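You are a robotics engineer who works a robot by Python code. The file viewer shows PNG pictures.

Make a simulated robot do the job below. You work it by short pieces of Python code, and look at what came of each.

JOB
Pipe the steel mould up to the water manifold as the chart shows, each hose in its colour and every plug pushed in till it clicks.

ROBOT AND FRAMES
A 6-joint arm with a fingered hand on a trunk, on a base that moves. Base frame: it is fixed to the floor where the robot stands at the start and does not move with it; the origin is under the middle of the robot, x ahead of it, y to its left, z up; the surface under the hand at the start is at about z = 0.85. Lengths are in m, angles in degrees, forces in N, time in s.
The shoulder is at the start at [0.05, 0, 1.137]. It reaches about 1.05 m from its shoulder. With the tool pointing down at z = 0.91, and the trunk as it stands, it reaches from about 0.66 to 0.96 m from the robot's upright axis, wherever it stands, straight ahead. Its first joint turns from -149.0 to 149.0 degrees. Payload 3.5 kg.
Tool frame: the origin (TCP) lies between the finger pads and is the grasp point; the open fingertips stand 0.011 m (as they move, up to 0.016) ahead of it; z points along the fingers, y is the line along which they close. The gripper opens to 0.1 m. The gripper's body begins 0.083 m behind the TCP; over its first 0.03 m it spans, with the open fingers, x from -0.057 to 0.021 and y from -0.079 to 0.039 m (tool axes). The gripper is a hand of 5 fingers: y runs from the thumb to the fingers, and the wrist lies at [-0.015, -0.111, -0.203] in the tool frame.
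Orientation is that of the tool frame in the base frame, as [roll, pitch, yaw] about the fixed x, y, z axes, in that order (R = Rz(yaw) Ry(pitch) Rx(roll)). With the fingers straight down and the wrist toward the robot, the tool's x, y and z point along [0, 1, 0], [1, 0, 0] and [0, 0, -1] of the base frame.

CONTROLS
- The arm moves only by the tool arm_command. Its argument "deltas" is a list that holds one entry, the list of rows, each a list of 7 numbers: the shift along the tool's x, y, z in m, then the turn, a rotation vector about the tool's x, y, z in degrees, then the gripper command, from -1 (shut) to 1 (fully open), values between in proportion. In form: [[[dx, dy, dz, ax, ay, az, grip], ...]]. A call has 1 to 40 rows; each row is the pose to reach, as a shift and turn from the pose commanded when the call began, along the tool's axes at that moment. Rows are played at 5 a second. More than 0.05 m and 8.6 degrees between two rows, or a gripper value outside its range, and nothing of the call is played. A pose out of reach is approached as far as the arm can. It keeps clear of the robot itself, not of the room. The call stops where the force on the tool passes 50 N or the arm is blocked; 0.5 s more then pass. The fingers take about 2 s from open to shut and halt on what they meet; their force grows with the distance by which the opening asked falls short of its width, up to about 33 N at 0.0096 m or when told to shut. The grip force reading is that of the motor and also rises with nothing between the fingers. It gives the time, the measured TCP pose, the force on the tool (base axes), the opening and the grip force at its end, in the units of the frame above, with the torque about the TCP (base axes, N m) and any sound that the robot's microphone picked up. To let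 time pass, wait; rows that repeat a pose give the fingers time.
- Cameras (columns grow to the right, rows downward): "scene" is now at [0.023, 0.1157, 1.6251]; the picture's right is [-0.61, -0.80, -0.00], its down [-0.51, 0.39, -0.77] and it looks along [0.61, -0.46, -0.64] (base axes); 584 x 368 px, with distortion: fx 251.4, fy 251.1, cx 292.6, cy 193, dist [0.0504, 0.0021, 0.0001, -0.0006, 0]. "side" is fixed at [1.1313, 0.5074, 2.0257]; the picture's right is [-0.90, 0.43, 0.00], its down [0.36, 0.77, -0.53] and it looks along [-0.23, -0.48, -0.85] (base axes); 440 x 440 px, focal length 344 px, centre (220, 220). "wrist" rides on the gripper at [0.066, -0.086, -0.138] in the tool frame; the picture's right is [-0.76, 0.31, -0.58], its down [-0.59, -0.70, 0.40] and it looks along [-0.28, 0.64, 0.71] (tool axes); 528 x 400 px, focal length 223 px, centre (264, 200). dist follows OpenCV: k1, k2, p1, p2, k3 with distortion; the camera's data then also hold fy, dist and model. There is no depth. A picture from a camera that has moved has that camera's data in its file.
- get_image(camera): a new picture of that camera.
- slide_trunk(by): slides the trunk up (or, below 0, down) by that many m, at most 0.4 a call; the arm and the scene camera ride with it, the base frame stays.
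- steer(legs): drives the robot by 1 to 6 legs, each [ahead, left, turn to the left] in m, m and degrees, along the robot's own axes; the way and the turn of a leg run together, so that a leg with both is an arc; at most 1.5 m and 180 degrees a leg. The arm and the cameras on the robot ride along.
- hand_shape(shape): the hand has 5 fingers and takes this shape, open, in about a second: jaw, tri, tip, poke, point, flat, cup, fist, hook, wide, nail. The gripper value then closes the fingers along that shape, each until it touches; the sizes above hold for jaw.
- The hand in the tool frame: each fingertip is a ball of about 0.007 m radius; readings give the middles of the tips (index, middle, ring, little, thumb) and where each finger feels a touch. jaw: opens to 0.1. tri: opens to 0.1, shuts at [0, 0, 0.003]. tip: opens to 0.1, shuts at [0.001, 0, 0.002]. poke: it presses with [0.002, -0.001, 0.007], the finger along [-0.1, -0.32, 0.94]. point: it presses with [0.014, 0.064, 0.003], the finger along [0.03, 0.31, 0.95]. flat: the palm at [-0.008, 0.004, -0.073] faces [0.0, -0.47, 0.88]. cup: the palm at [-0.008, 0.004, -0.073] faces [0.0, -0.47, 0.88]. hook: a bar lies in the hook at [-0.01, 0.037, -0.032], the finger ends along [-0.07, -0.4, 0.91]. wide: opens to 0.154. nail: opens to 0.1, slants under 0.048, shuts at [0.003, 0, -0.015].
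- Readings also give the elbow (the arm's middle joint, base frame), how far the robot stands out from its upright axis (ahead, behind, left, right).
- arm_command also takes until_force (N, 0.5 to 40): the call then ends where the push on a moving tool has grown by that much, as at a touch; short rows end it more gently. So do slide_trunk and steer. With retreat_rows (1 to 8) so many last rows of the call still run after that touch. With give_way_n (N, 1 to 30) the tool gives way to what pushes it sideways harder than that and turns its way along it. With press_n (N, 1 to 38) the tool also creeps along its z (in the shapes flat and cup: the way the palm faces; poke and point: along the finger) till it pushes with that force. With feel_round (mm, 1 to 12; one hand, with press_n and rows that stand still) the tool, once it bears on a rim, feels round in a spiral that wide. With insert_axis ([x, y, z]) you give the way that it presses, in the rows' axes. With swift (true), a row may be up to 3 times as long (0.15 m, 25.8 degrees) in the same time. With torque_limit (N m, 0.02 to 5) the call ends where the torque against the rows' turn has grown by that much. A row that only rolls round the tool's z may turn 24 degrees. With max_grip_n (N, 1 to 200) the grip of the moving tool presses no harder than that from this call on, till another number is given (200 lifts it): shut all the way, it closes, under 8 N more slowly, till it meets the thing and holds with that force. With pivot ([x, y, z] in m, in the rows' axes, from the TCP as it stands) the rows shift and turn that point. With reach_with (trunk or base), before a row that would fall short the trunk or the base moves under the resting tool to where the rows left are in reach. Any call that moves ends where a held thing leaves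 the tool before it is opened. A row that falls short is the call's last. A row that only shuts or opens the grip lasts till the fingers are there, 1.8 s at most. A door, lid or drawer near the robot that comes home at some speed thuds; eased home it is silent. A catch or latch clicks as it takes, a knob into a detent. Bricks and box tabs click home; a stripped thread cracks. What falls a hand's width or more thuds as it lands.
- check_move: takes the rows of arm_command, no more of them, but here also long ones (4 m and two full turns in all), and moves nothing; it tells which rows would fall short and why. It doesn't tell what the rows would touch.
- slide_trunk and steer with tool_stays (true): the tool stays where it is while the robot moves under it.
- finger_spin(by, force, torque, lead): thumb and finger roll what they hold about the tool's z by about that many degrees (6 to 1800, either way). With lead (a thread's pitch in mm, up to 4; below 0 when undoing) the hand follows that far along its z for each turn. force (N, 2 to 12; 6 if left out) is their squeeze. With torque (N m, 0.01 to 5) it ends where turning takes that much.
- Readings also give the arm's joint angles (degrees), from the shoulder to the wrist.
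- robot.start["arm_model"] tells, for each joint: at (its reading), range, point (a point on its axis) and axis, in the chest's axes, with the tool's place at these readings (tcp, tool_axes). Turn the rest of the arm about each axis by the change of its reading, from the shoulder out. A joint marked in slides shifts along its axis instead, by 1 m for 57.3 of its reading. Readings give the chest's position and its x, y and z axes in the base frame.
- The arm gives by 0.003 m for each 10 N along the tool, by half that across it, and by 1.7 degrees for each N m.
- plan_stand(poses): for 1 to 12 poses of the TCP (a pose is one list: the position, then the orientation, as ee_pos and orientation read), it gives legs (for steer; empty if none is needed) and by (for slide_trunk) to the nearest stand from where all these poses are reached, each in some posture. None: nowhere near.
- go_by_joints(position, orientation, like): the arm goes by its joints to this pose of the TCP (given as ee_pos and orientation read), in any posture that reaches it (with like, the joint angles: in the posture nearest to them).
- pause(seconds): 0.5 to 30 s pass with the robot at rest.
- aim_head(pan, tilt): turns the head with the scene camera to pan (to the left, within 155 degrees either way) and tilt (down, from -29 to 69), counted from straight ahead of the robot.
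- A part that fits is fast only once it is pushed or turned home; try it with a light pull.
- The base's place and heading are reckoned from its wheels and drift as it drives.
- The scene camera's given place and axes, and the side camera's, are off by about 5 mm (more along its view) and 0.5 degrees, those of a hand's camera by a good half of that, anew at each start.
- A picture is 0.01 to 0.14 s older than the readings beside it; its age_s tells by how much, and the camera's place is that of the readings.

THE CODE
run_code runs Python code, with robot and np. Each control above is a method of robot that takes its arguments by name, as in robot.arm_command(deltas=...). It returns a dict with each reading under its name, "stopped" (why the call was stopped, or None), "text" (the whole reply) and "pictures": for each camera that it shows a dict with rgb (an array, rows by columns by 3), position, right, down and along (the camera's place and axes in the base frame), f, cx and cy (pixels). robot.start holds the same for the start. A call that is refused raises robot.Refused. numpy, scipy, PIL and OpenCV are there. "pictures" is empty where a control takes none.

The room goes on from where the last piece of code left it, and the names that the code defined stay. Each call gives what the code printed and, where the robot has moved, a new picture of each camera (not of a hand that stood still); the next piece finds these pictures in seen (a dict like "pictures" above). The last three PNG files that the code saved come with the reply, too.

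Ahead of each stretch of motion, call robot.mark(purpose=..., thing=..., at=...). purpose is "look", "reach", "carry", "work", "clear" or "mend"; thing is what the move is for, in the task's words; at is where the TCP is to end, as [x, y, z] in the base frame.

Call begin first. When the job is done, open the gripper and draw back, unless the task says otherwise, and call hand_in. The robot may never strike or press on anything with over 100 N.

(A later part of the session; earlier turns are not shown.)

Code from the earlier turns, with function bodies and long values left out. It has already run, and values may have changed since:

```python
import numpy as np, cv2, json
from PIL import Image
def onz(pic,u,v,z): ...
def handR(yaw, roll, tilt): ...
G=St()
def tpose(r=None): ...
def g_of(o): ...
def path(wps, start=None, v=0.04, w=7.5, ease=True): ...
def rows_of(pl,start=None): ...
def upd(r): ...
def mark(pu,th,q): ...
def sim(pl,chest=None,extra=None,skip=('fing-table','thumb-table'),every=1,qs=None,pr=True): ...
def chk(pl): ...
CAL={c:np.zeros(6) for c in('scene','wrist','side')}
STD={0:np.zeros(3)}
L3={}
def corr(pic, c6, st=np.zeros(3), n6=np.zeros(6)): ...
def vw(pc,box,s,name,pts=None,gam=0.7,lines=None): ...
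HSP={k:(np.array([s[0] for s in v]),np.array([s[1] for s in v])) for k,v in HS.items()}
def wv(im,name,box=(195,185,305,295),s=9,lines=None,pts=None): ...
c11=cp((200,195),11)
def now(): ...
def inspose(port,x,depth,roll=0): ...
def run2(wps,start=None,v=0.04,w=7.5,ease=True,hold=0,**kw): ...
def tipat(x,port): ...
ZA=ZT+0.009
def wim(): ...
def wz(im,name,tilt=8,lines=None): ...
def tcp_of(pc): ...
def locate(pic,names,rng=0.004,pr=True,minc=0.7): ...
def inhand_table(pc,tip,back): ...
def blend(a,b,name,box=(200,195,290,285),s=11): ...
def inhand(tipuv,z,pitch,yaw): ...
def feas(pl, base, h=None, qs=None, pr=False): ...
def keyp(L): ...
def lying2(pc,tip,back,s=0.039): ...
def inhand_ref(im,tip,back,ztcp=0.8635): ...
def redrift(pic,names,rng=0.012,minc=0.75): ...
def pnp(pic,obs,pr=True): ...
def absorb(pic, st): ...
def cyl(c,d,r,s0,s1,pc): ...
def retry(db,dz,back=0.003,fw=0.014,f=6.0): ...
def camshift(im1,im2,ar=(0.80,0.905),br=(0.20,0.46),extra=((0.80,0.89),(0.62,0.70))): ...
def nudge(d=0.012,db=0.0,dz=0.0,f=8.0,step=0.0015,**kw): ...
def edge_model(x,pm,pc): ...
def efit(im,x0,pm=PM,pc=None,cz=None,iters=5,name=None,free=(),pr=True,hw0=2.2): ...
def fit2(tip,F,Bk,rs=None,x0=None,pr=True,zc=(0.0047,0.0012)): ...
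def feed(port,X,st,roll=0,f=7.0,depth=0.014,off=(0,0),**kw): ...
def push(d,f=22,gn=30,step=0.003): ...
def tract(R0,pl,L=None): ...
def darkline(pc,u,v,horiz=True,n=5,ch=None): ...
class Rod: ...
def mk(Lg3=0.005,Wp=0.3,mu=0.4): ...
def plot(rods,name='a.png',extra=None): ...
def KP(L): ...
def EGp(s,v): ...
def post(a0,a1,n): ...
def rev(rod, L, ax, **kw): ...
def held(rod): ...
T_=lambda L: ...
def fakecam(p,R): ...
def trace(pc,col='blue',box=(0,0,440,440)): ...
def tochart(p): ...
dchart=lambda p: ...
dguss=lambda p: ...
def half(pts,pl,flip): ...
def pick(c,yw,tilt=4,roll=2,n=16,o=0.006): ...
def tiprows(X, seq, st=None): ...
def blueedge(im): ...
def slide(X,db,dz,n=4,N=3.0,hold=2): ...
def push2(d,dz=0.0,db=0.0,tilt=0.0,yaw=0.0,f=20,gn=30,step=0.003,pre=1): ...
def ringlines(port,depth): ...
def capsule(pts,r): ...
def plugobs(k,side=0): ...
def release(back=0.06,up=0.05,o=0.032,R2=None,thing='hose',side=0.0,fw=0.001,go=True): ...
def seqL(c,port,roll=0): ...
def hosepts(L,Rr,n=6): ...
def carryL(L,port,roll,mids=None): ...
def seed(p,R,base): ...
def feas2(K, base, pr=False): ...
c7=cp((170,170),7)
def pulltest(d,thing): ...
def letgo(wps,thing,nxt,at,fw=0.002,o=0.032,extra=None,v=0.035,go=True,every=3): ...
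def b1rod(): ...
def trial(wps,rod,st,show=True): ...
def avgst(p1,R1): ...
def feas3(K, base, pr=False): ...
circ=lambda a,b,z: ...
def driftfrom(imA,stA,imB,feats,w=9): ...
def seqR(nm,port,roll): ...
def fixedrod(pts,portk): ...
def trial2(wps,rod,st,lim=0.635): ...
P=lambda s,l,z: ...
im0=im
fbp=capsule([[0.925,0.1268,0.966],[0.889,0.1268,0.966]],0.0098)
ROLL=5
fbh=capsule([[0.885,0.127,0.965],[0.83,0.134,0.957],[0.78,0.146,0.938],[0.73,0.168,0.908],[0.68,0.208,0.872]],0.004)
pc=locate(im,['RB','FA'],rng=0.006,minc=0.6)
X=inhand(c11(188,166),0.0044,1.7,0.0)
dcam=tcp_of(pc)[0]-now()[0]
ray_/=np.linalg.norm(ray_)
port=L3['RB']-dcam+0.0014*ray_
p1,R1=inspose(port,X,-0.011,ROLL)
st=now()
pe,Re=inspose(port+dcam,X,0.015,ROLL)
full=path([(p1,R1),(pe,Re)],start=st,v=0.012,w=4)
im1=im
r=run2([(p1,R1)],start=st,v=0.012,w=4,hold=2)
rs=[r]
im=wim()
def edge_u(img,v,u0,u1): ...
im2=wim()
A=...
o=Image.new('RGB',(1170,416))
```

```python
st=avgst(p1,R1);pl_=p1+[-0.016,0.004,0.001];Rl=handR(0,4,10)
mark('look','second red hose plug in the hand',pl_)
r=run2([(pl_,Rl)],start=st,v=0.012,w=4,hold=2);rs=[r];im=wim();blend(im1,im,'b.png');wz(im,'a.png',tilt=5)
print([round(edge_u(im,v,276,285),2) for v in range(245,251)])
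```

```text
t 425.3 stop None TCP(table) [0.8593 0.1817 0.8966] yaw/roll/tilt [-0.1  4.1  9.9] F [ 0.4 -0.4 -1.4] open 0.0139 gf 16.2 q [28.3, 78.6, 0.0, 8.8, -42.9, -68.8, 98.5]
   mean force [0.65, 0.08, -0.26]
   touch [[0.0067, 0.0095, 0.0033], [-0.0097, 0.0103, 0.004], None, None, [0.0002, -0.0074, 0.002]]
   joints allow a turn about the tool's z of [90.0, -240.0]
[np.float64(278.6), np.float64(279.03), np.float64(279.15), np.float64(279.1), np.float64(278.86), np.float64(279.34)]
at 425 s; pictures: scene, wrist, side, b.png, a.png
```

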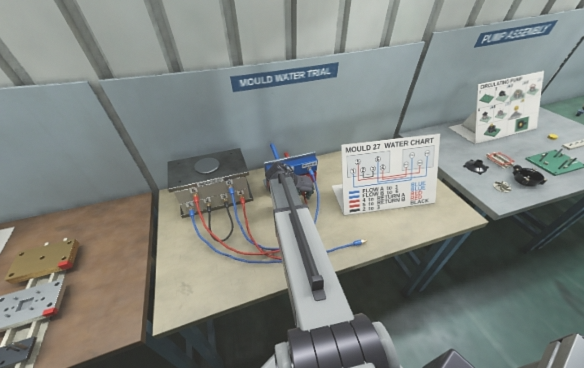

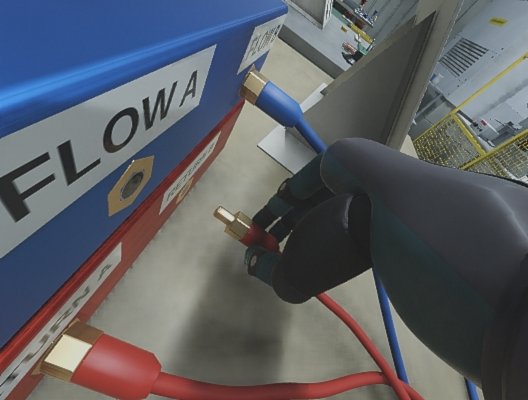

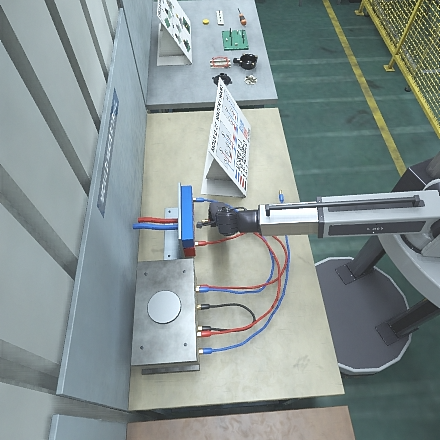

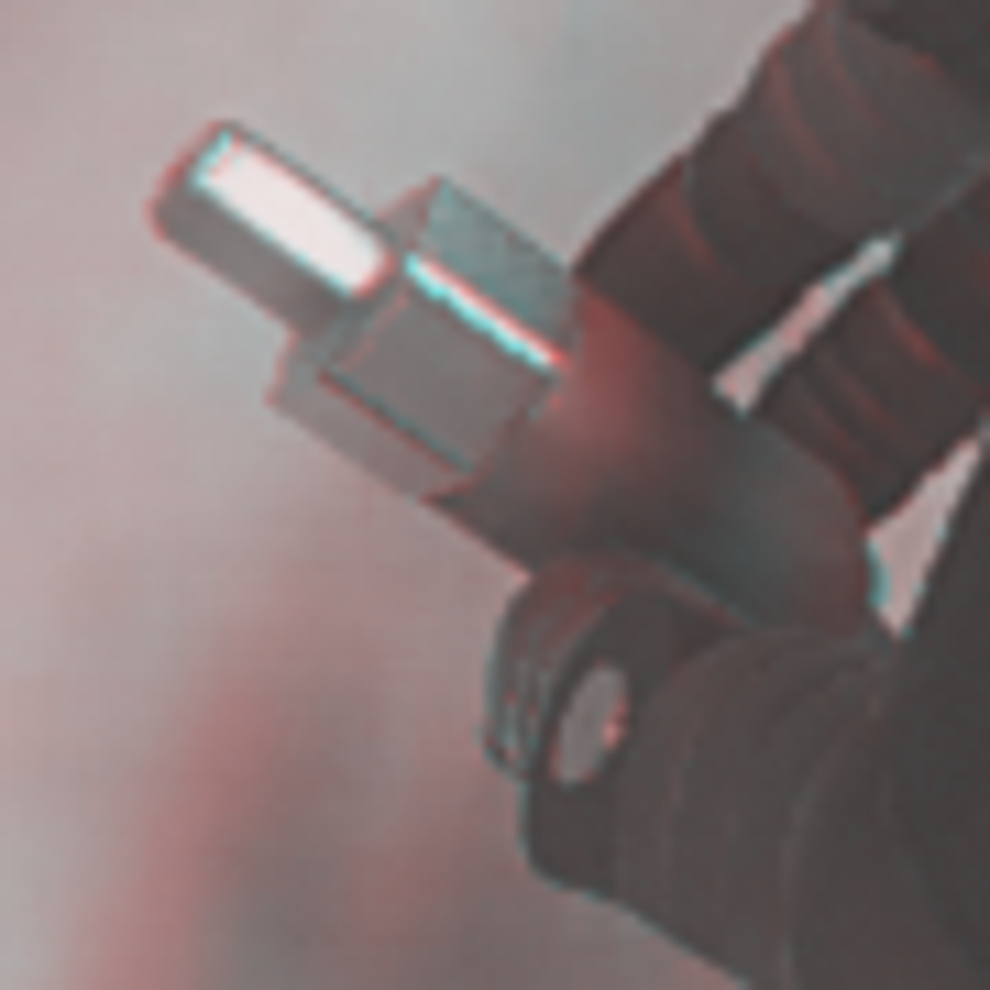

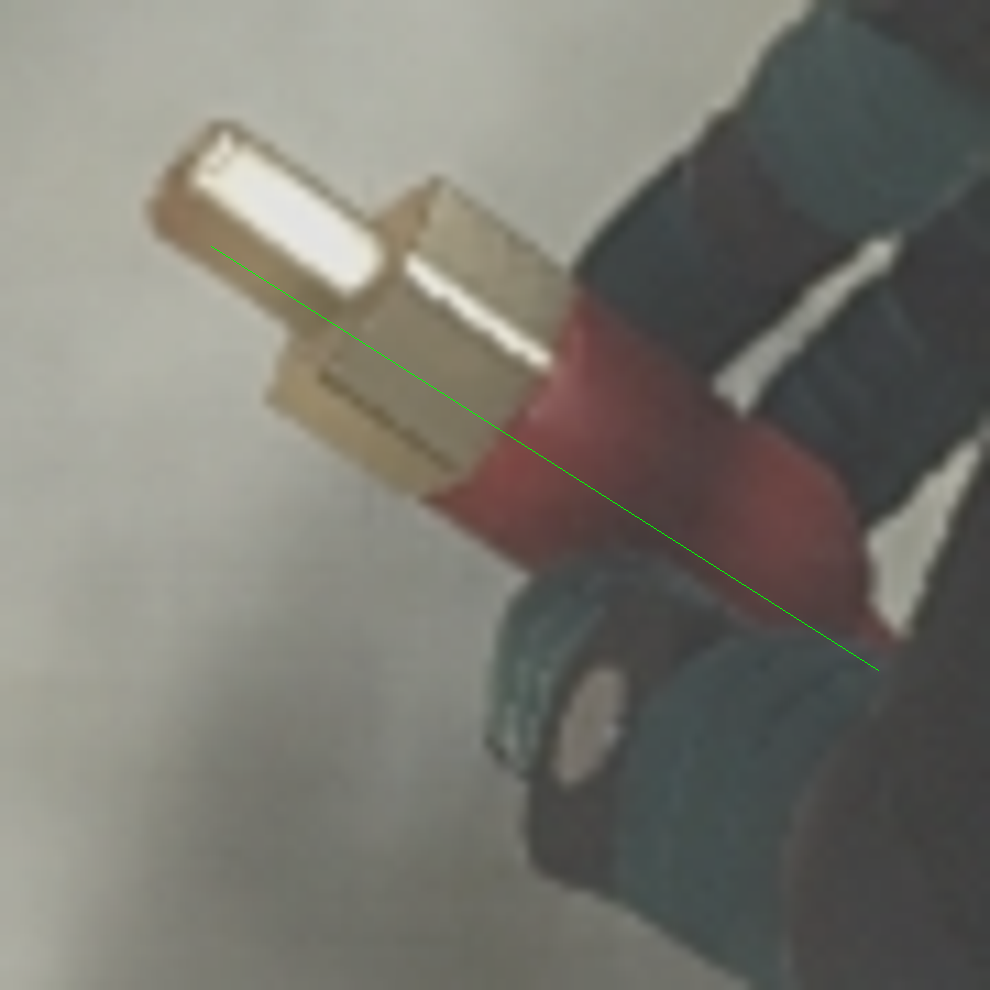

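```python
x=fit2(np.array(c11(179,164)),T_([(438,176),(402,259),(321,372),(267,400)]),T_([(575,275),(555,368),(466,476),(416,498)]),rs,zc=(0.0039,0.0010))
pc2=locate(im,['FA'],rng=0.004,minc=0.6);print(tcp_of(pc2)[0]-now()[0],dcam)
X=inhand(c11(179,164),x[2]-0.0004,x[3]-0.7,x[4]-0.7);ROLL=4
p1,R1=inspose(port,X,-0.008,ROLL);pe,Re=inspose(port+dcam,X,0.015,ROLL);st=avgst(pl_,Rl)
sim(path([(p1,R1),(pe,Re)],start=st,v=0.012,w=4),pr=False,extra={'FBh':fbh,'FBp':fbp})
```

```text
tip [0.0404 0.0025 0.0053] pitch,yaw,roll [ 2.8  1.3 18.8] centre [0.0016 0.0033] cost 8.1 sig [0.0008 0.9501 0.7342]
port [0.925 0.237 0.966] shift [-0.58 -1.42] ncc 0.88
pnp shift mm [0.1 0.4 0.1] deg [-0.  0. -0.] res [0. 0.]
[-0.0003  0.0002 -0.0003] [-0.0004  0.0006  0.001 ]
in hand [0.0406 0.0023 0.0049 2.0938 0.559  0.    ]
worst [('fing-FBh', 0.0003), ('palm-manif', 0.0046), ('thumb-manif', 0.0062), ('cam-manif', 0.0069), ('fing-FBp', 0.0078)]
at 425 s; pictures: none, as the robot has not moved
```

```python
mark('work','second red hose plug into RETURN B',inspose(port,X,0.014,ROLL)[0])
r=run2([(p1,R1)],start=st,v=0.012,w=4,hold=1);tipat(X,port)
im1=wim();r=feed(port,X,avgst(p1,R1),roll=ROLL,f=5.0,depth=0.012);im=wim();print([round(edge_u(im1,v,276,285),2) for v in range(245,251)])
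```

```text
t 426.5 stop None TCP(table) [0.8768 0.1771 0.8963] yaw/roll/tilt [0.5 3.9 2.1] F [-0.4 -0.6  0.2] open 0.0139 gf 16.3 q [28.2, 79.7, 0.0, 11.2, -41.8, -75.6, 92.2]
   touch [[0.0078, 0.0103, 0.0031], [-0.0092, 0.0099, 0.0051], None, None, [0.0007, -0.0072, 0.0016]]
   joints allow a turn about the tool's z of [90.0, -220.0]
tip-port (mm) [-9.3 -0.3 -1.2] axis [ 1.  0. -0.]
t 428.5 stop stopped in row 8: the force on the tool changed by as much as was asked; the commanded pose now lies on the row's line, as far along as the tool got TCP(table) [0.8912 0.1774 0.8976] yaw/roll/tilt [0.6 3.9 2.1] F [ 1.3 -0.  -0.6] open 0.0138 gf 16.0 q [28.1, 80.0, 0.0, 12.0, -41.8, -75.7, 92.1]
   touch [[0.0067, 0.0094, 0.003], [-0.0085, 0.01, 0.0039], None, None, [-0.0003, -0.0076, 0.0023]]
   joints allow a turn about the tool's z of [70.0, -210.0]
   stopped in row 8 the force on the tool changed by as much as was asked; the commanded pose now lies on the row's line, as far along as the tool got
rows 8
tip-port (mm) [ 6.3 -0.   0. ] axis [1.    0.002 0.002]
[np.float64(278.5), np.float64(278.76), np.float64(279.14), np.float64(279.14), np.float64(278.6), np.float64(279.06)]
at 429 s; pictures: scene, wrist, side
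```

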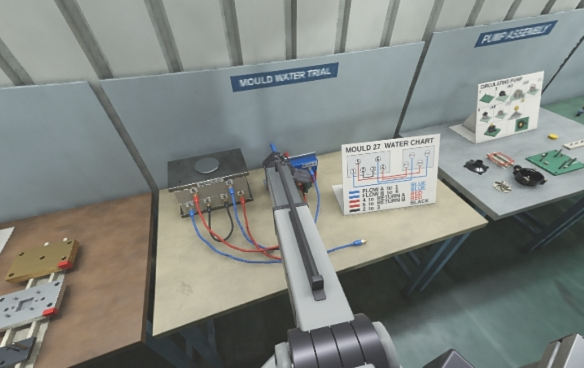

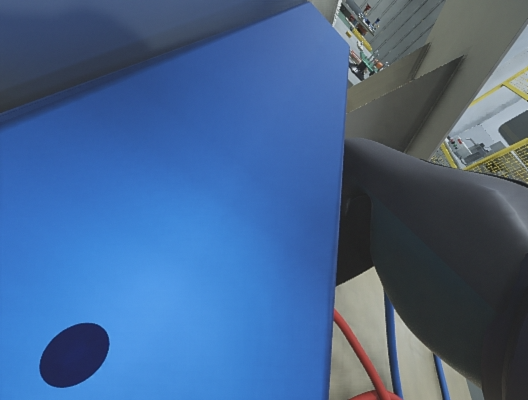

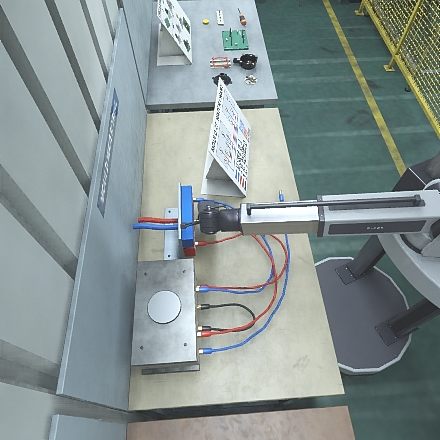

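```python
G.grip=g_of(0.001)
r=push2(0.018,0.0,0.0,f=28,step=0.0022,pre=2)
if 'snap' in r['text']:
    F=-(np.array(r['force'])@G.RT)[0];r=pulltest(0.0004*F+0.0047,'second red hose plug at RETURN B')
```

```text
t 431.0 stop None TCP(table) [0.9    0.1768 0.8976] yaw/roll/tilt [0.1 3.9 1.5] F [-23.7  -1.1   1.9] open 0.0071 gf 29.8 q [28.0, 80.2, 0.0, 12.9, -41.8, -76.9, 92.1]
   touch [[0.007, 0.0095, 0.0029], [-0.0096, 0.0114, 0.0044], None, None, [-0.0006, -0.0063, 0.0017]]
   joints allow a turn about the tool's z of [60.0, -190.0]
   heard snap
tip-port (mm) [15.  -3.   1.2] axis [ 1.    -0.01  -0.008]
t 432.4 stop None TCP(table) [0.8968 0.1765 0.898 ] yaw/roll/tilt [0.6 4.  2.2] F [ 6.3 -1.1  1.3] open 0.0066 gf 30.2 q [28.1, 80.1, 0.0, 12.3, -41.8, -75.8, 92.1]
   mean force [6.04, -3.69, 0.87]
   touch [[0.0082, 0.0104, 0.0028], [-0.0083, 0.0089, 0.0043], None, None, [0.0019, -0.0074, 0.0022]]
   joints allow a turn about the tool's z of [70.0, -200.0]
mean F [ 7.  -1.2  0.9]
tip-port (mm) [11.4 -1.   0.7] axis [1.    0.002 0.002]
at 432 s; pictures: scene, wrist, side
```

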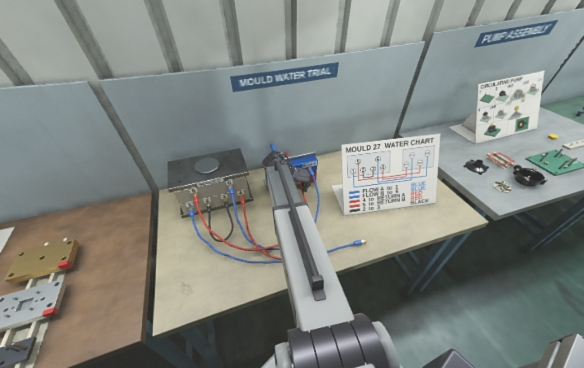

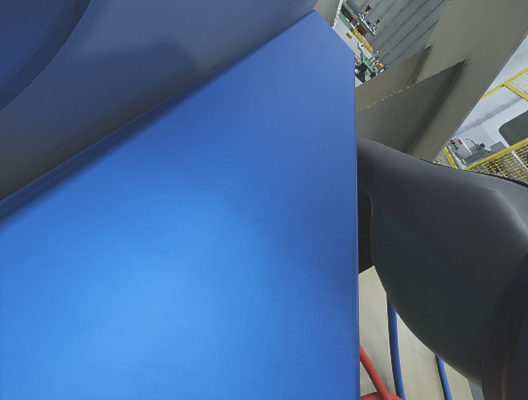

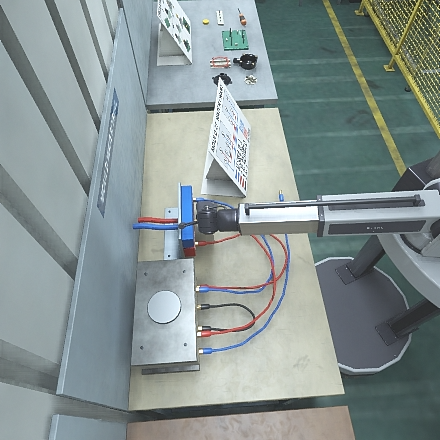

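```python
sd=corr(seen['side'],CAL['side']);cs=vw(sd,(265,180,300,215),20,'a.png',{})
sc=corr(seen['scene'],CAL['scene'],STD[G.stand]);cs2=vw(sc,(320,225,385,260),14,'b.png',{})
```

```text
at 432 s; pictures: a.png, b.png
```

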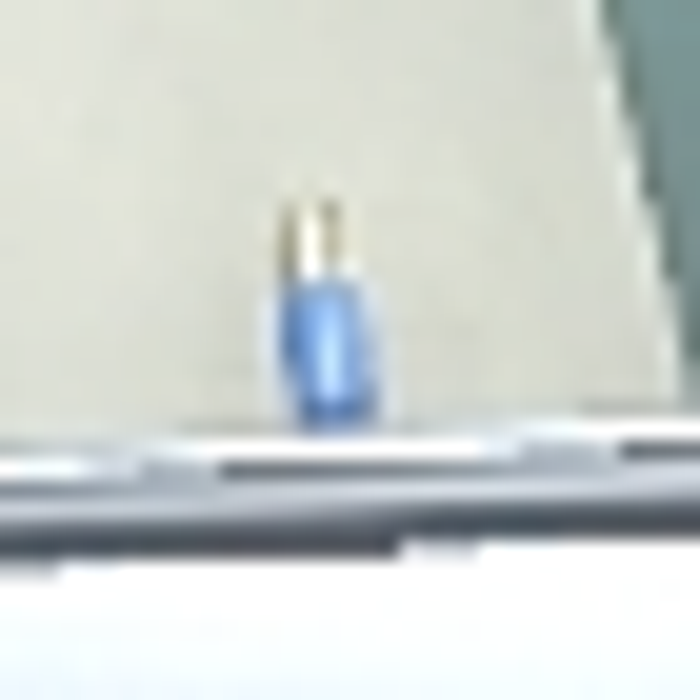

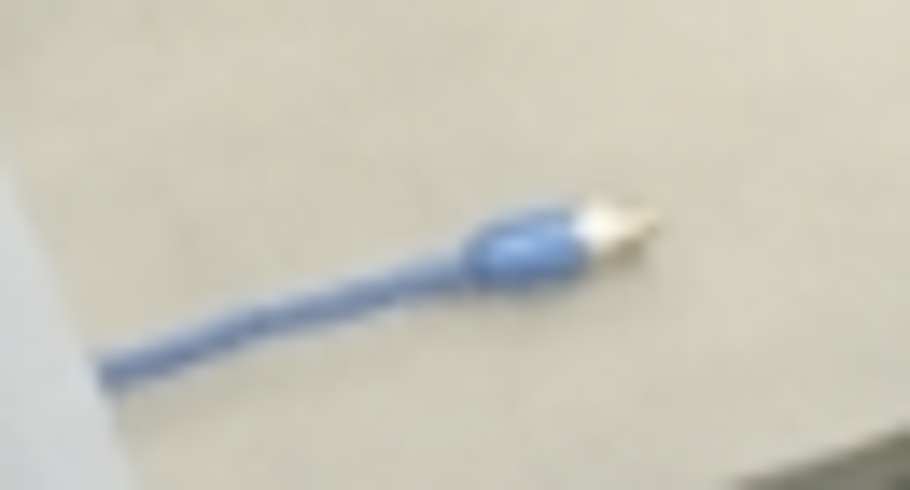

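```python
T=onz(sc,*cs2(660,220),ZA);Bk=onz(sc,*cs2(462,265),ZA);d=(T-Bk)/np.linalg.norm(T-Bk);y=np.degrees(np.arctan2(d[1],d[0]));print(T,Bk,y,onz(sd,*cs(305,160),ZA),onz(sd,*cs(337,430),ZA))
c=(T+Bk)/2-d*0.009+[0,0.002,0]
p,R=tpose();g=g_of(0.025)
pl=[(p+[0.002,0,0],R,g)]*3+[(a,b,g) for a,b,_ in path([(p+[-0.008,0.001,0.014],R,g),([0.872,0.19,0.96],handR(-2,4,6)),([0.82,0.185,1.015],handR(-14,2,6))],start=(p,R),v=0.02)]
wps=[([0.70,0.14,1.01],handR(-50,0,6),g_of(0.03)),([c[0]+0.02,c[1]+0.012,0.935],handR(y+5,0,4),g_of(0.032)),([c[0],c[1],0.887],handR(y,0.5,4),g_of(0.032))]
pl2=path(wps,start=pl[-1][:2],v=0.035)
sim(pl+pl2,every=3,extra={'FBh':fbh,'FBp':fbp});ok=chk(pl+pl2)
if ok and -105<y<-85:
    mark('clear','second red hose at RETURN B',pl[-1][0]);r=robot.arm_command(deltas=[rows_of(pl,(p,R))]);G.grip=g;upd(r);imrel=wim()
    mark('reach','second blue hose (free plug)',[c[0],c[1],0.863]);r=run2(wps,v=0.035);im=wim();wv(im,'a.png',box=(170,170,310,310),s=7)
    Image.fromarray(imrel['rgb']).resize((1056,800),Image.BICUBIC).save('b.png')
```

```text
[0.561  0.024  0.8592] [0.5656 0.0834 0.8592] -94.45099134455376 [0.5581 0.0135 0.8592] [0.5627 0.0832 0.8592]
0 [0.899 0.177 0.898] [ 28.  80.  12. -42. -76.  92.] 0.0 [('palm-manif', 0.0058), ('fing-FBh', 0.0059)]
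3 [0.892 0.177 0.905] [ 28.  81.  12. -42. -76.  92.] 0.0 [('fing-FBh', 0.0019), ('fing-FBp', 0.0031)]
6 [0.876 0.189 0.952] [ 27.  84.  10. -41. -78.  93.] 0.0 [('fing-FBp', 0.0122), ('fing-FBh', 0.0151)]
9 [0.849 0.189 0.991] [ 28.  88.   9. -40. -85.  97.] 0.0 [('fing-FBh', 0.0357), ('fing-FBp', 0.0423)]
12 [0.82  0.185 1.015] [ 28.  90.   8. -39. -90.  99.] 0.0 [('fing-FBh', 0.0523), ('fing-FBp', 0.0721)]
15 [0.761 0.165 1.014] [ 31.  90.   7. -38. -98. 110.] 0.0 [('fing-FBh', 0.0654), ('thumb-FBh', 0.0677)]
18 [0.694 0.137 1.009] [  36.   90.    6.  -34. -107.  124.] 0.0 [('thumb-FBh', 0.0818), ('fing-FBh', 0.105)]
21 [0.628 0.102 0.979] [  44.   87.    5.  -28. -112.  137.] 0.0 [('thumb-FBh', 0.1096), ('cam-chart', 0.1106)]
24 [0.576 0.072 0.922] [  51.   81.    6.  -22. -112.  150.] 0.0 [('thumb-chart', 0.1167), ('cam-chart', 0.1184)]
26 [0.564 0.065 0.887] [  53.   78.    6.  -20. -110.  152.] 0.0 [('palm-table', 0.0899), ('thumb-chart', 0.1086)]
worst [('fing-FBh', -0.0032), ('fing-FBp', -0.0011), ('palm-manif', 0.0058), ('thumb-manif', 0.0075), ('cam-manif', 0.008)]
every row is in reach
t 435.4 stop None TCP(table) [0.8185 0.1857 1.0146] yaw/roll/tilt [-13.9   2.2   6.1] F [-1.1 -0.1  0.3] open 0.0257 gf 0.1 q [28.0, 89.9, 0.0, 8.2, -39.6, -89.5, 99.1]
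   joints allow a turn about the tool's z of [50.0, -220.0]
t 438.7 stop None TCP(table) [0.5644 0.0659 0.8858] yaw/roll/tilt [-94.8   1.    3.8] F [-0.1  0.5  0.7] open 0.0315 gf 0.0 q [52.6, 77.7, 0.0, 6.1, -20.4, -110.3, 153.1]
   joints allow a turn about the tool's z of [20.0, -60.0]
at 439 s; pictures: scene, wrist, side, a.png, b.png
```

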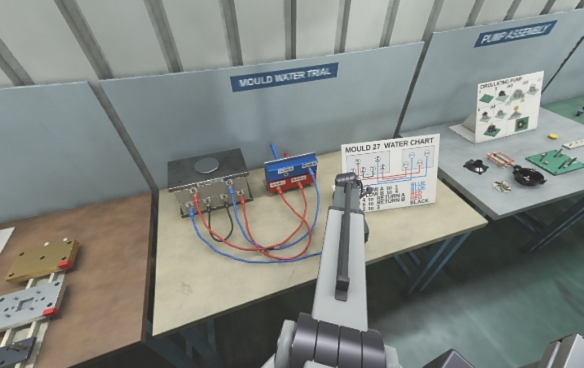

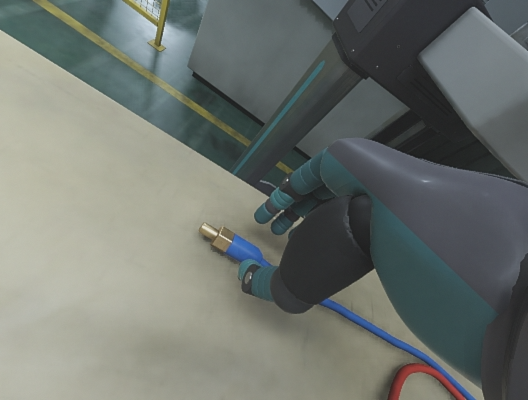

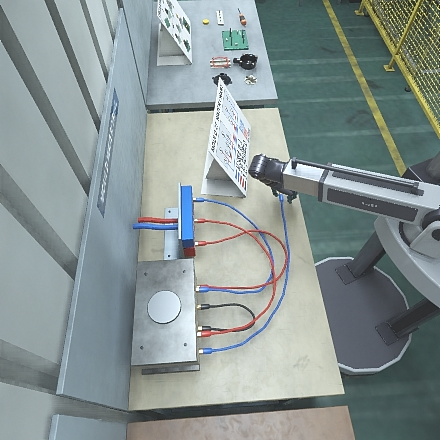

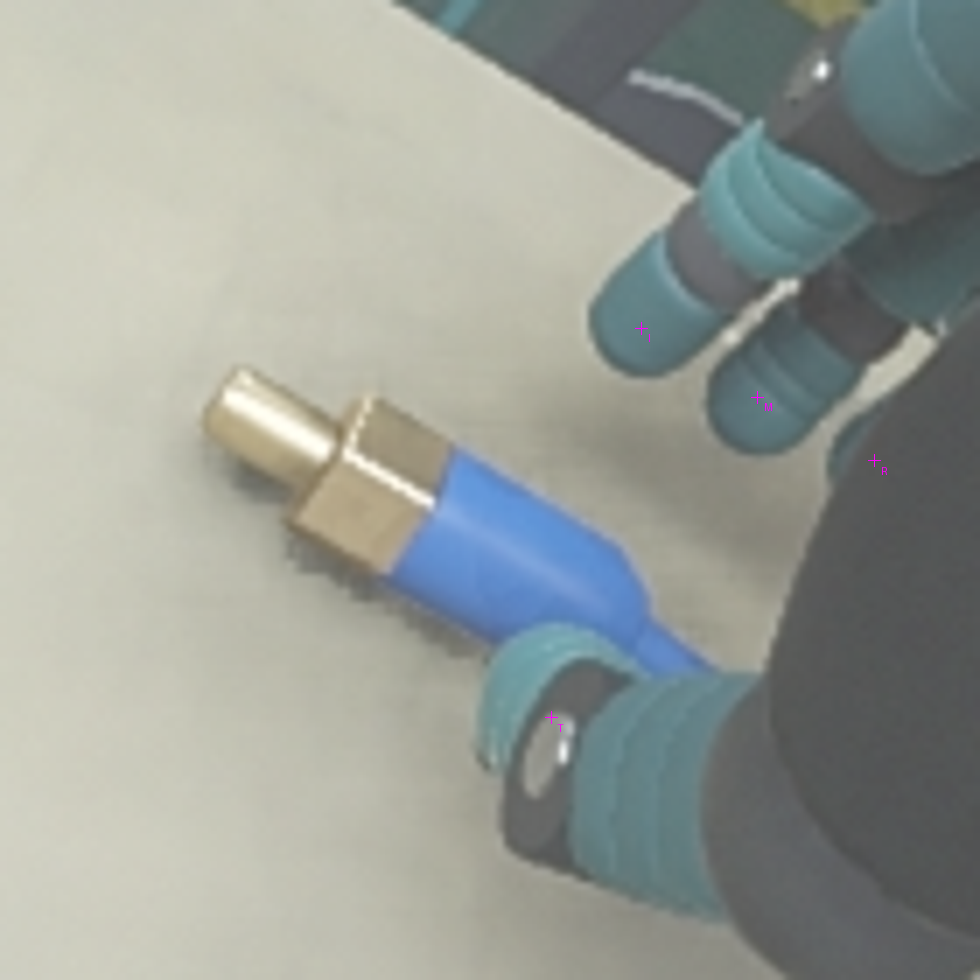

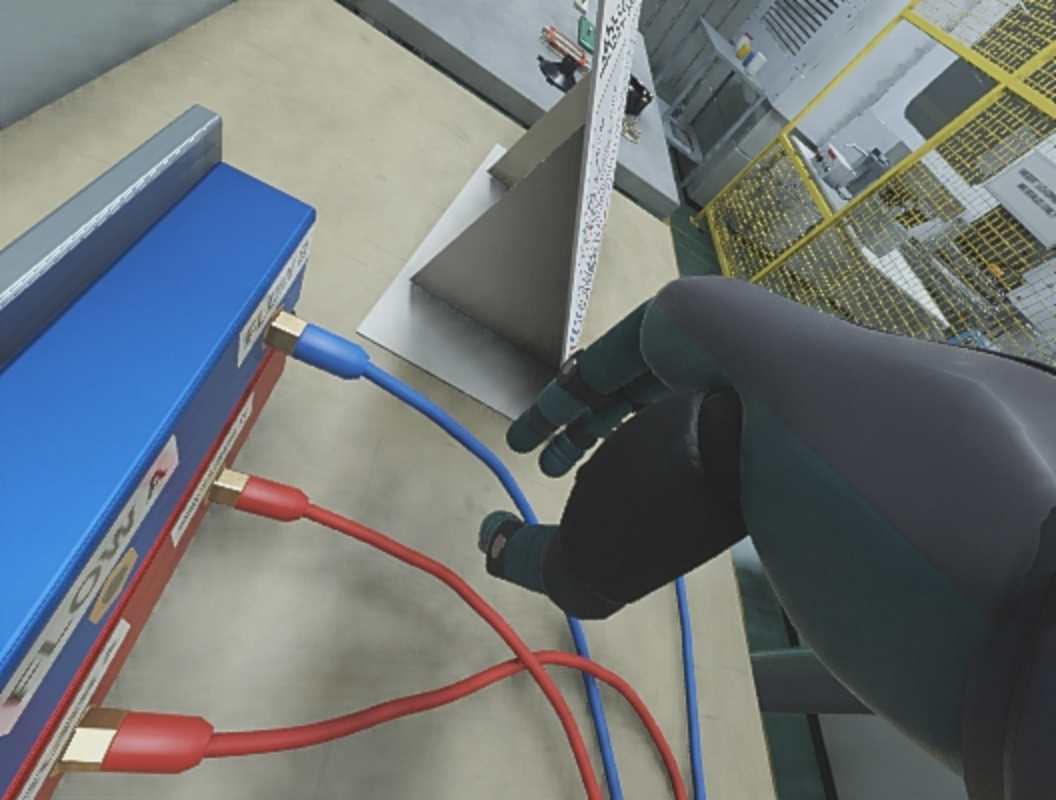

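```python
pc=corr(im,CAL['wrist'],STD[G.stand])
c,yw=lying2(pc,c7(219,392),c7(422,510),s=0.0372);print(now()[0],onz(pc,*c7(642,632),ZA))
yw=yw+0.5
assert -101<yw<-88
im=pick(c,yw,roll=1.5);rs=[G.r];im0=im
```

```text
tip [0.5605 0.0244 0.8592] len 0.027 yaw -92.7 grip [0.5623 0.0622 0.8592]
[0.5621 0.0662 0.8854] [0.5626 0.083  0.8592]
worst [('palm-table', 0.0662), ('cam-chart', 0.0967), ('wrist-chart', 0.099), ('thumb-chart', 0.1001), ('wrist-table', 0.1148)]
t 440.7 stop stopped in row 6: the force on the tool changed by as much as was asked; the commanded pose now lies on the row's line, as far along as the tool got TCP(table) [0.5663 0.0619 0.8621] yaw/roll/tilt [-92.5   0.9   3.7] F [ 1.  -0.6  1.4] open 0.0321 gf 0.0 q [52.6, 75.4, 0.0, 6.4, -21.3, -107.2, 151.5]
   touch [None, None, None, None, [0.0033, -0.0264, 0.0117]]
   joints allow a turn about the tool's z of [20.0, -60.0]
   stopped in row 6 the force on the tool changed by as much as was asked; the commanded pose now lies on the row's line, as far along as the tool got
t 442.1 stop None TCP(table) [0.5646 0.0625 0.8614] yaw/roll/tilt [-92.5   0.9   3.6] F [1.  0.6 0.8] open 0.0148 gf 16.1 q [52.6, 75.4, 0.0, 6.4, -21.3, -107.3, 151.4]
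   mean force [0.22, 0.15, 1.17]
   touch [[0.0063, 0.0108, 0.0024], [-0.0105, 0.011, 0.0054], None, None, [-0.0004, -0.0074, 0.0015]]
   joints allow a turn about the tool's z of [20.0, -60.0]
tips [[0.0064, 0.0155, 0.0042], [-0.0115, 0.0144, 0.0045], [-0.0288, 0.0118, -0.0008], [-0.0424, 0.0139, -0.0113], [0.0013, -0.0116, 0.0014]]
[[0.0063, 0.0108, 0.0024], [-0.0105, 0.011, 0.0054], None, None, [-0.0004, -0.0074, 0.0015]]
at 442 s; pictures: scene, wrist, side, a.png
```

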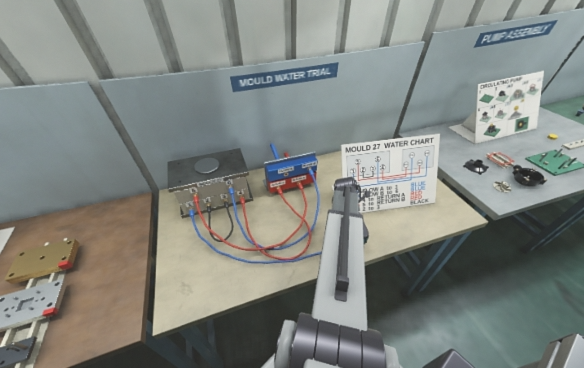

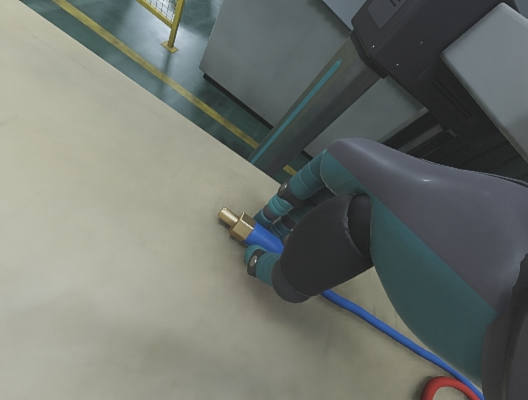

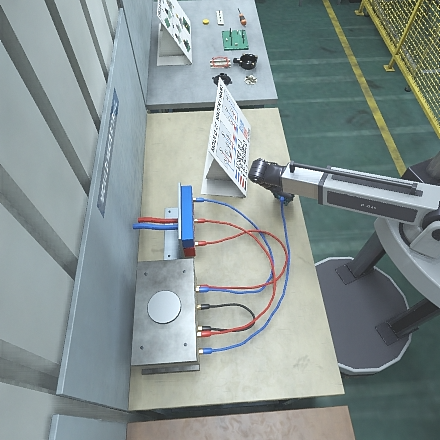

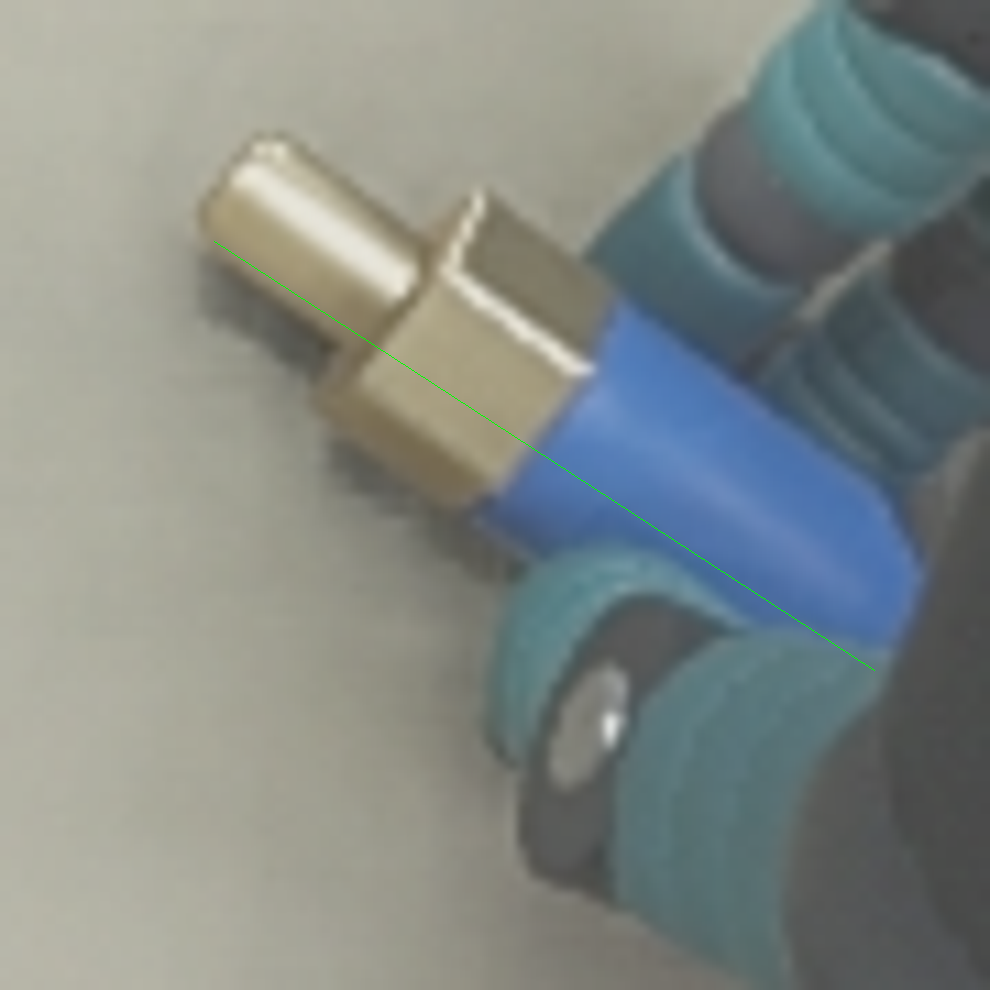

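```python
Xr=inhand_ref(im,c11(229,175),c11(550,403))
x=fit2(np.array(c11(229,175)),T_([(483,188),(442,266),(357,382),(318,403)]),T_([(617,290),(594,371),(505,487),(466,510)]),rs)
st=now();ROLL=0;X=Xr;port=L3['FA'].copy();pe,Re=inspose(port,X,0.015,ROLL)
wps=[([0.568,0.068,0.915],handR(-90,0,10)),([0.65,0.125,1.01],handR(-58,0,20)),([0.755,0.205,1.025],handR(-22,0,20)),([0.835,0.2385,0.970],handR(2,ROLL,14))]
b2pts=[[0.563,0.081,0.859],[0.562,0.2,0.854],[0.575,0.35,0.854],[0.62,0.48,0.854],[0.70,0.59,0.856],[0.80,0.65,0.88]]
sn=trial2(wps,fixedrod(b2pts,'p1'),st)
pl=path(wps,start=st,v=0.03,w=6);sim(pl+path([(pe,Re)],start=pl[-1][:2],v=0.015),pr=False,extra={'FBh':fbh,'FBp':fbp,'RA':plugobs('RA',-1),'RB':plugobs('RB',1)});ok=chk(pl+[(pe,Re,0),(pe+[0.012,0,0],Re,0)])
if ok:
    mark('carry','second blue hose plug to FLOW A',pe);r=run2(wps,start=st,v=0.03,w=6,hold=2);rs=[r];im=wim();wz(im,'a.png',tilt=5);blend(im0,im,'b.png')
```

```text
in hand [0.037  0.0051 0.0069 3.8434 2.2921 0.    ]
tip [0.0369 0.0051 0.007 ] pitch,yaw,roll [ 6.2  3.8 17.2] centre [0.0027 0.003 ] cost 16.2 sig [0.0007 0.9437 0.7568]
3 [0.571 0.071 0.928] amin 0.568 low front pt [0.572 0.263 0.871] M(tool) [-0.     0.017  0.002]
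6 [0.611 0.099 0.986] amin 0.574 low front pt [0.586 0.356 0.864] M(tool) [-0.     0.024  0.003]
9 [0.66  0.133 1.013] amin 0.581 low front pt [0.584 0.363 0.868] M(tool) [-0.     0.024  0.002]
12 [0.709 0.173 1.022] amin 0.584 low front pt [0.584 0.371 0.871] M(tool) [-0.     0.024  0.001]
15 [0.76  0.208 1.025] amin 0.596 low front pt [0.596 0.4   0.864] M(tool) [-0.     0.024  0.004]
18 [0.814 0.232 0.99 ] amin 0.608 low front pt [0.608 0.428 0.855] M(tool) [-0.001  0.023  0.011]
20 [0.835 0.238 0.97 ] amin 0.613 low front pt [0.613 0.427 0.854] M(tool) [-0.001  0.022  0.015]
worst [('fing-manif', 0.0056), ('thumb-manif', 0.0062), ('palm-manif', 0.0219), ('thumb-RA', 0.0547), ('fing-FBh', 0.0564)]
every row is in reach
t 446.7 stop None TCP(table) [0.8372 0.2412 0.968 ] yaw/roll/tilt [ 2.3  0.1 13.3] F [-0.  -0.2  0. ] open 0.0144 gf 16.0 q [24.7, 85.2, 0.0, 5.8, -37.6, -71.9, 96.3]
   mean force [0.53, 0.22, -0.74]
   touch [[0.0057, 0.01, 0.0041], [-0.0098, 0.0088, 0.0041], None, None, [0.0, -0.0087, 0.0019]]
   joints allow a turn about the tool's z of [90.0, -240.0]
at 447 s; pictures: scene, wrist, side, a.png, b.png
```

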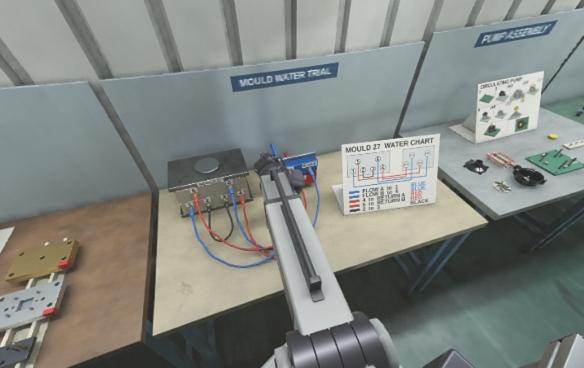

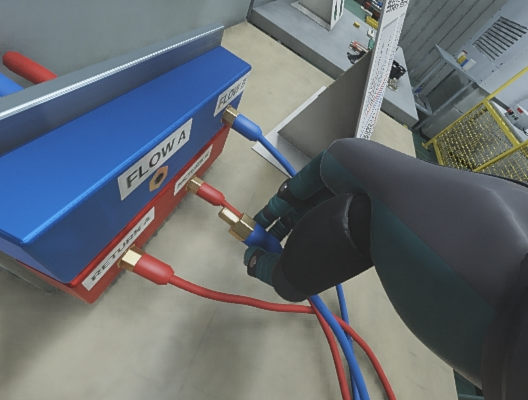

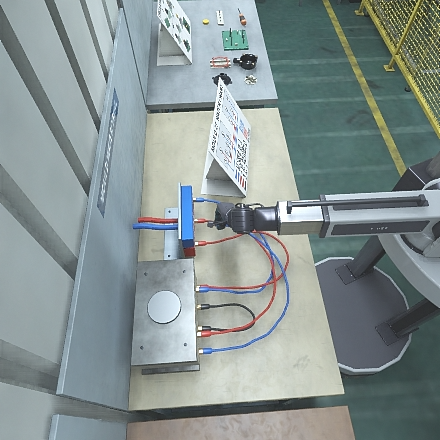

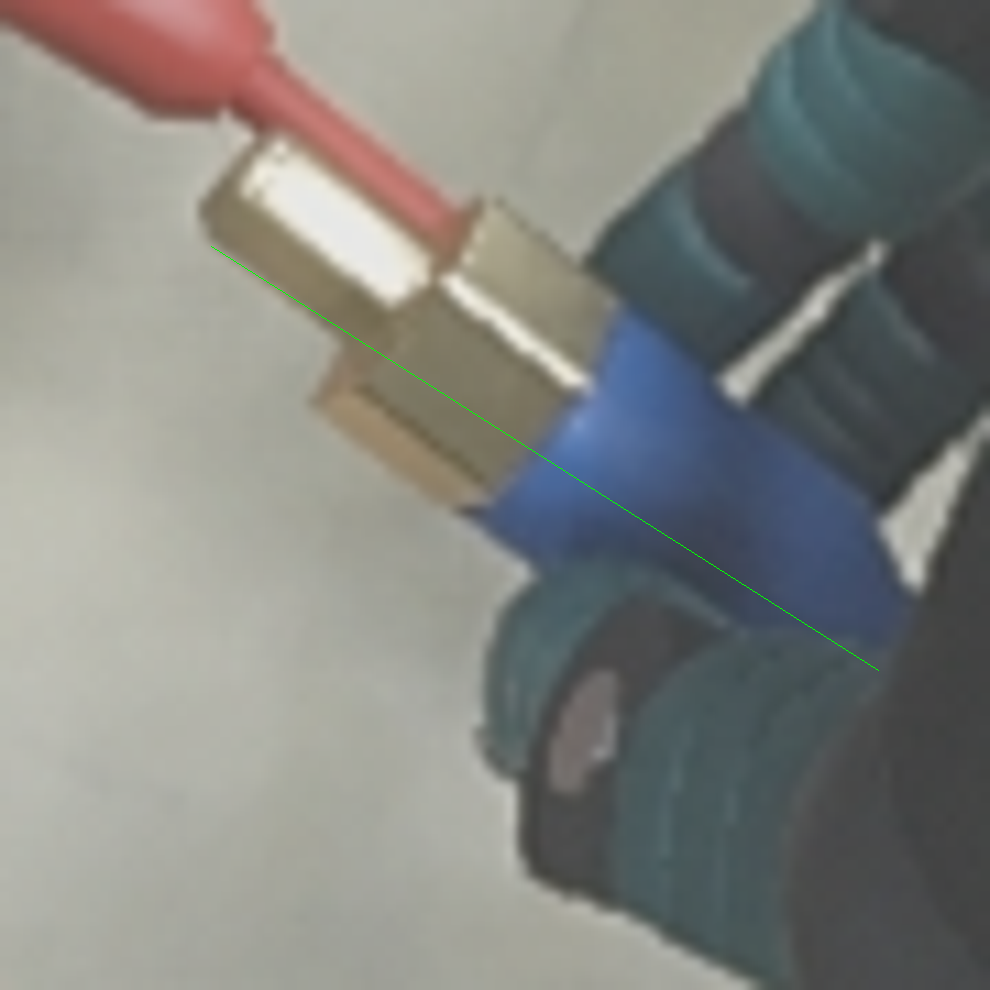

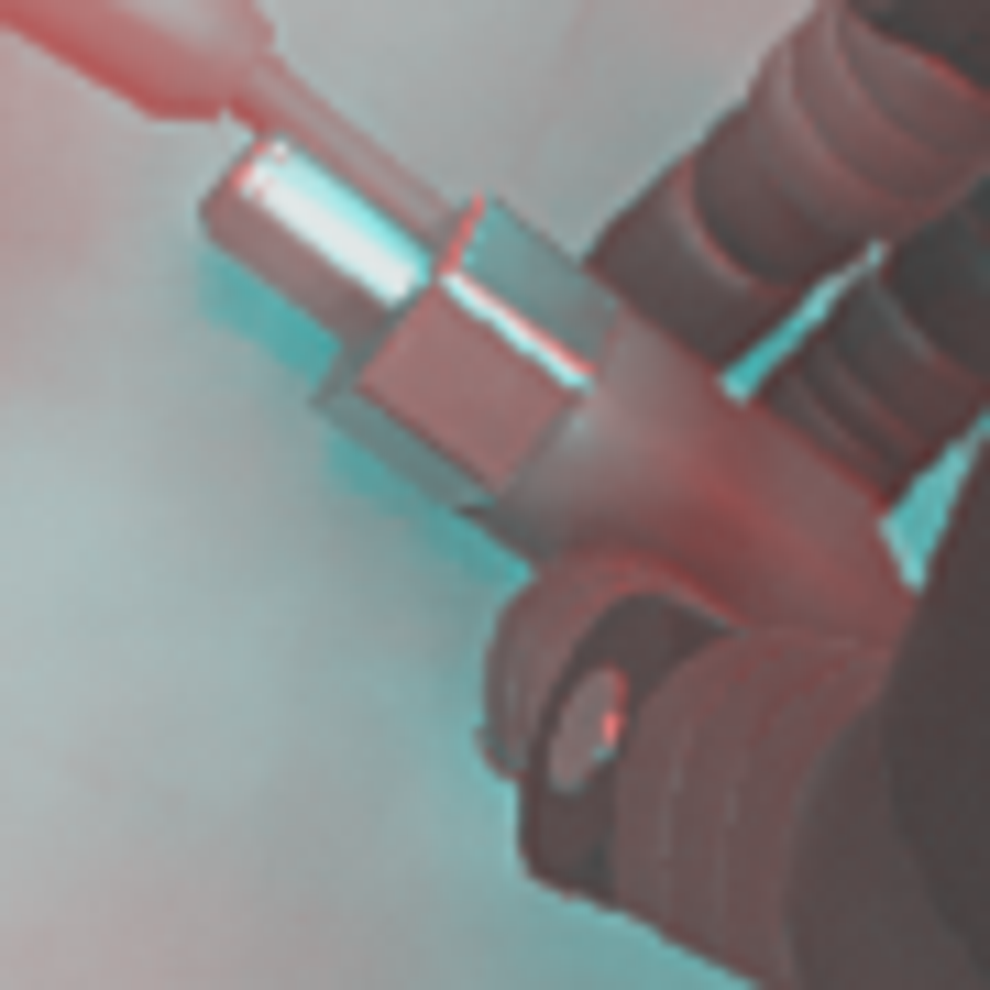

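```python
x=fit2(np.array(c11(233,172)),T_([(491,197),(440,277),(352,385),(312,404)]),T_([(619,302),(592,387),(498,495),(455,512)]),rs,zc=(0.0033,0.0010))
pc=locate(im,['FA'],rng=0.006,minc=0.6);print(tcp_of(pc)[0],now()[0],tpose()[0])
ln=[]
for k in('FB','RA','RB'): ln+=ringlines(L3[k],0.0135)[:2]
cv=vw(pc,(110,100,280,290),5,'a.png',{k:L3[k] for k in('FA',)},lines=ln)
```

```text
tip [0.037  0.0048 0.0058] pitch,yaw,roll [ 4.7  5.6 15. ] centre [0.0012 0.0028] cost 10.1 sig [0.0007 0.9285 0.759 ]
port [0.925 0.237 0.966] shift [-1.37 -1.33] ncc 0.84
pnp shift mm [0.7 0.9 0.4] deg [-0.02  0.02 -0.01] res [0.  0.1]
[0.8362 0.2404 0.9681] [0.8373 0.2404 0.9686] [0.8372 0.2412 0.968 ]
at 447 s; pictures: a.png
```

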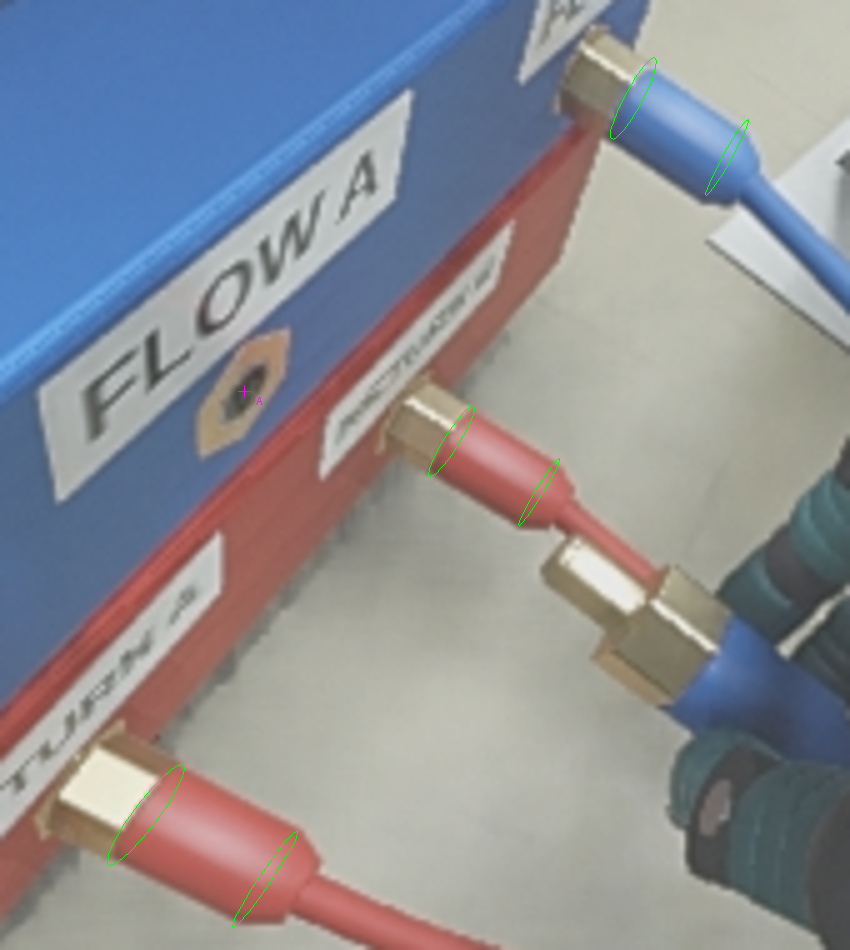

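```python
X=inhand(c11(233,172),0.0056,3.0,4.2)
dcam=tcp_of(pc)[0]-now()[0];ray_=L3['FA']-pc['position'];ray_/=np.linalg.norm(ray_);port=L3['FA']-dcam+0.0028*ray_;print(ray_,port)
p1,R1=inspose(port,X,-0.011,ROLL);st=now()
pe,Re=inspose(port+dcam,X,0.015,ROLL);full=path([(p1,R1),(pe,Re)],start=st,v=0.012,w=4);sim(full,pr=False,extra={'FBh':fbh,'FBp':fbp});chk(full+[(pe+[0.011,0,0],Re,G.grip)])
im1=im
r=run2([(p1,R1)],start=st,v=0.012,w=4,hold=2);rs=[r];tipat(X,port);im=wim();blend(im1,im,'b.png')
```

```text
in hand [0.0371 0.0047 0.0056 3.     4.2    0.    ]
[ 0.3338 -0.4954 -0.802 ] [0.9271 0.2352 0.964 ]
worst [('fing-manif', 0.0032), ('thumb-manif', 0.0062), ('palm-manif', 0.018), ('fing-FBp', 0.055), ('fing-FBh', 0.0561)]
every row is in reach
t 448.7 stop None TCP(table) [0.8783 0.2372 0.9688] yaw/roll/tilt [4.3 0.2 3.4] F [-0.8  0.1 -0.6] open 0.0144 gf 16.3 q [24.4, 86.4, 0.0, 9.9, -37.1, -79.8, 88.1]
   mean force [-0.18, -0.05, -0.18]
   touch [[0.0058, 0.0103, 0.0047], [-0.0099, 0.0092, 0.0045], None, None, [-0.0002, -0.0079, 0.0021]]
   joints allow a turn about the tool's z of [70.0, -210.0]
tip-port (mm) [-10.9   0.3   1.3] axis [1.    0.003 0.006]
at 449 s; pictures: scene, wrist, side, b.png
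```

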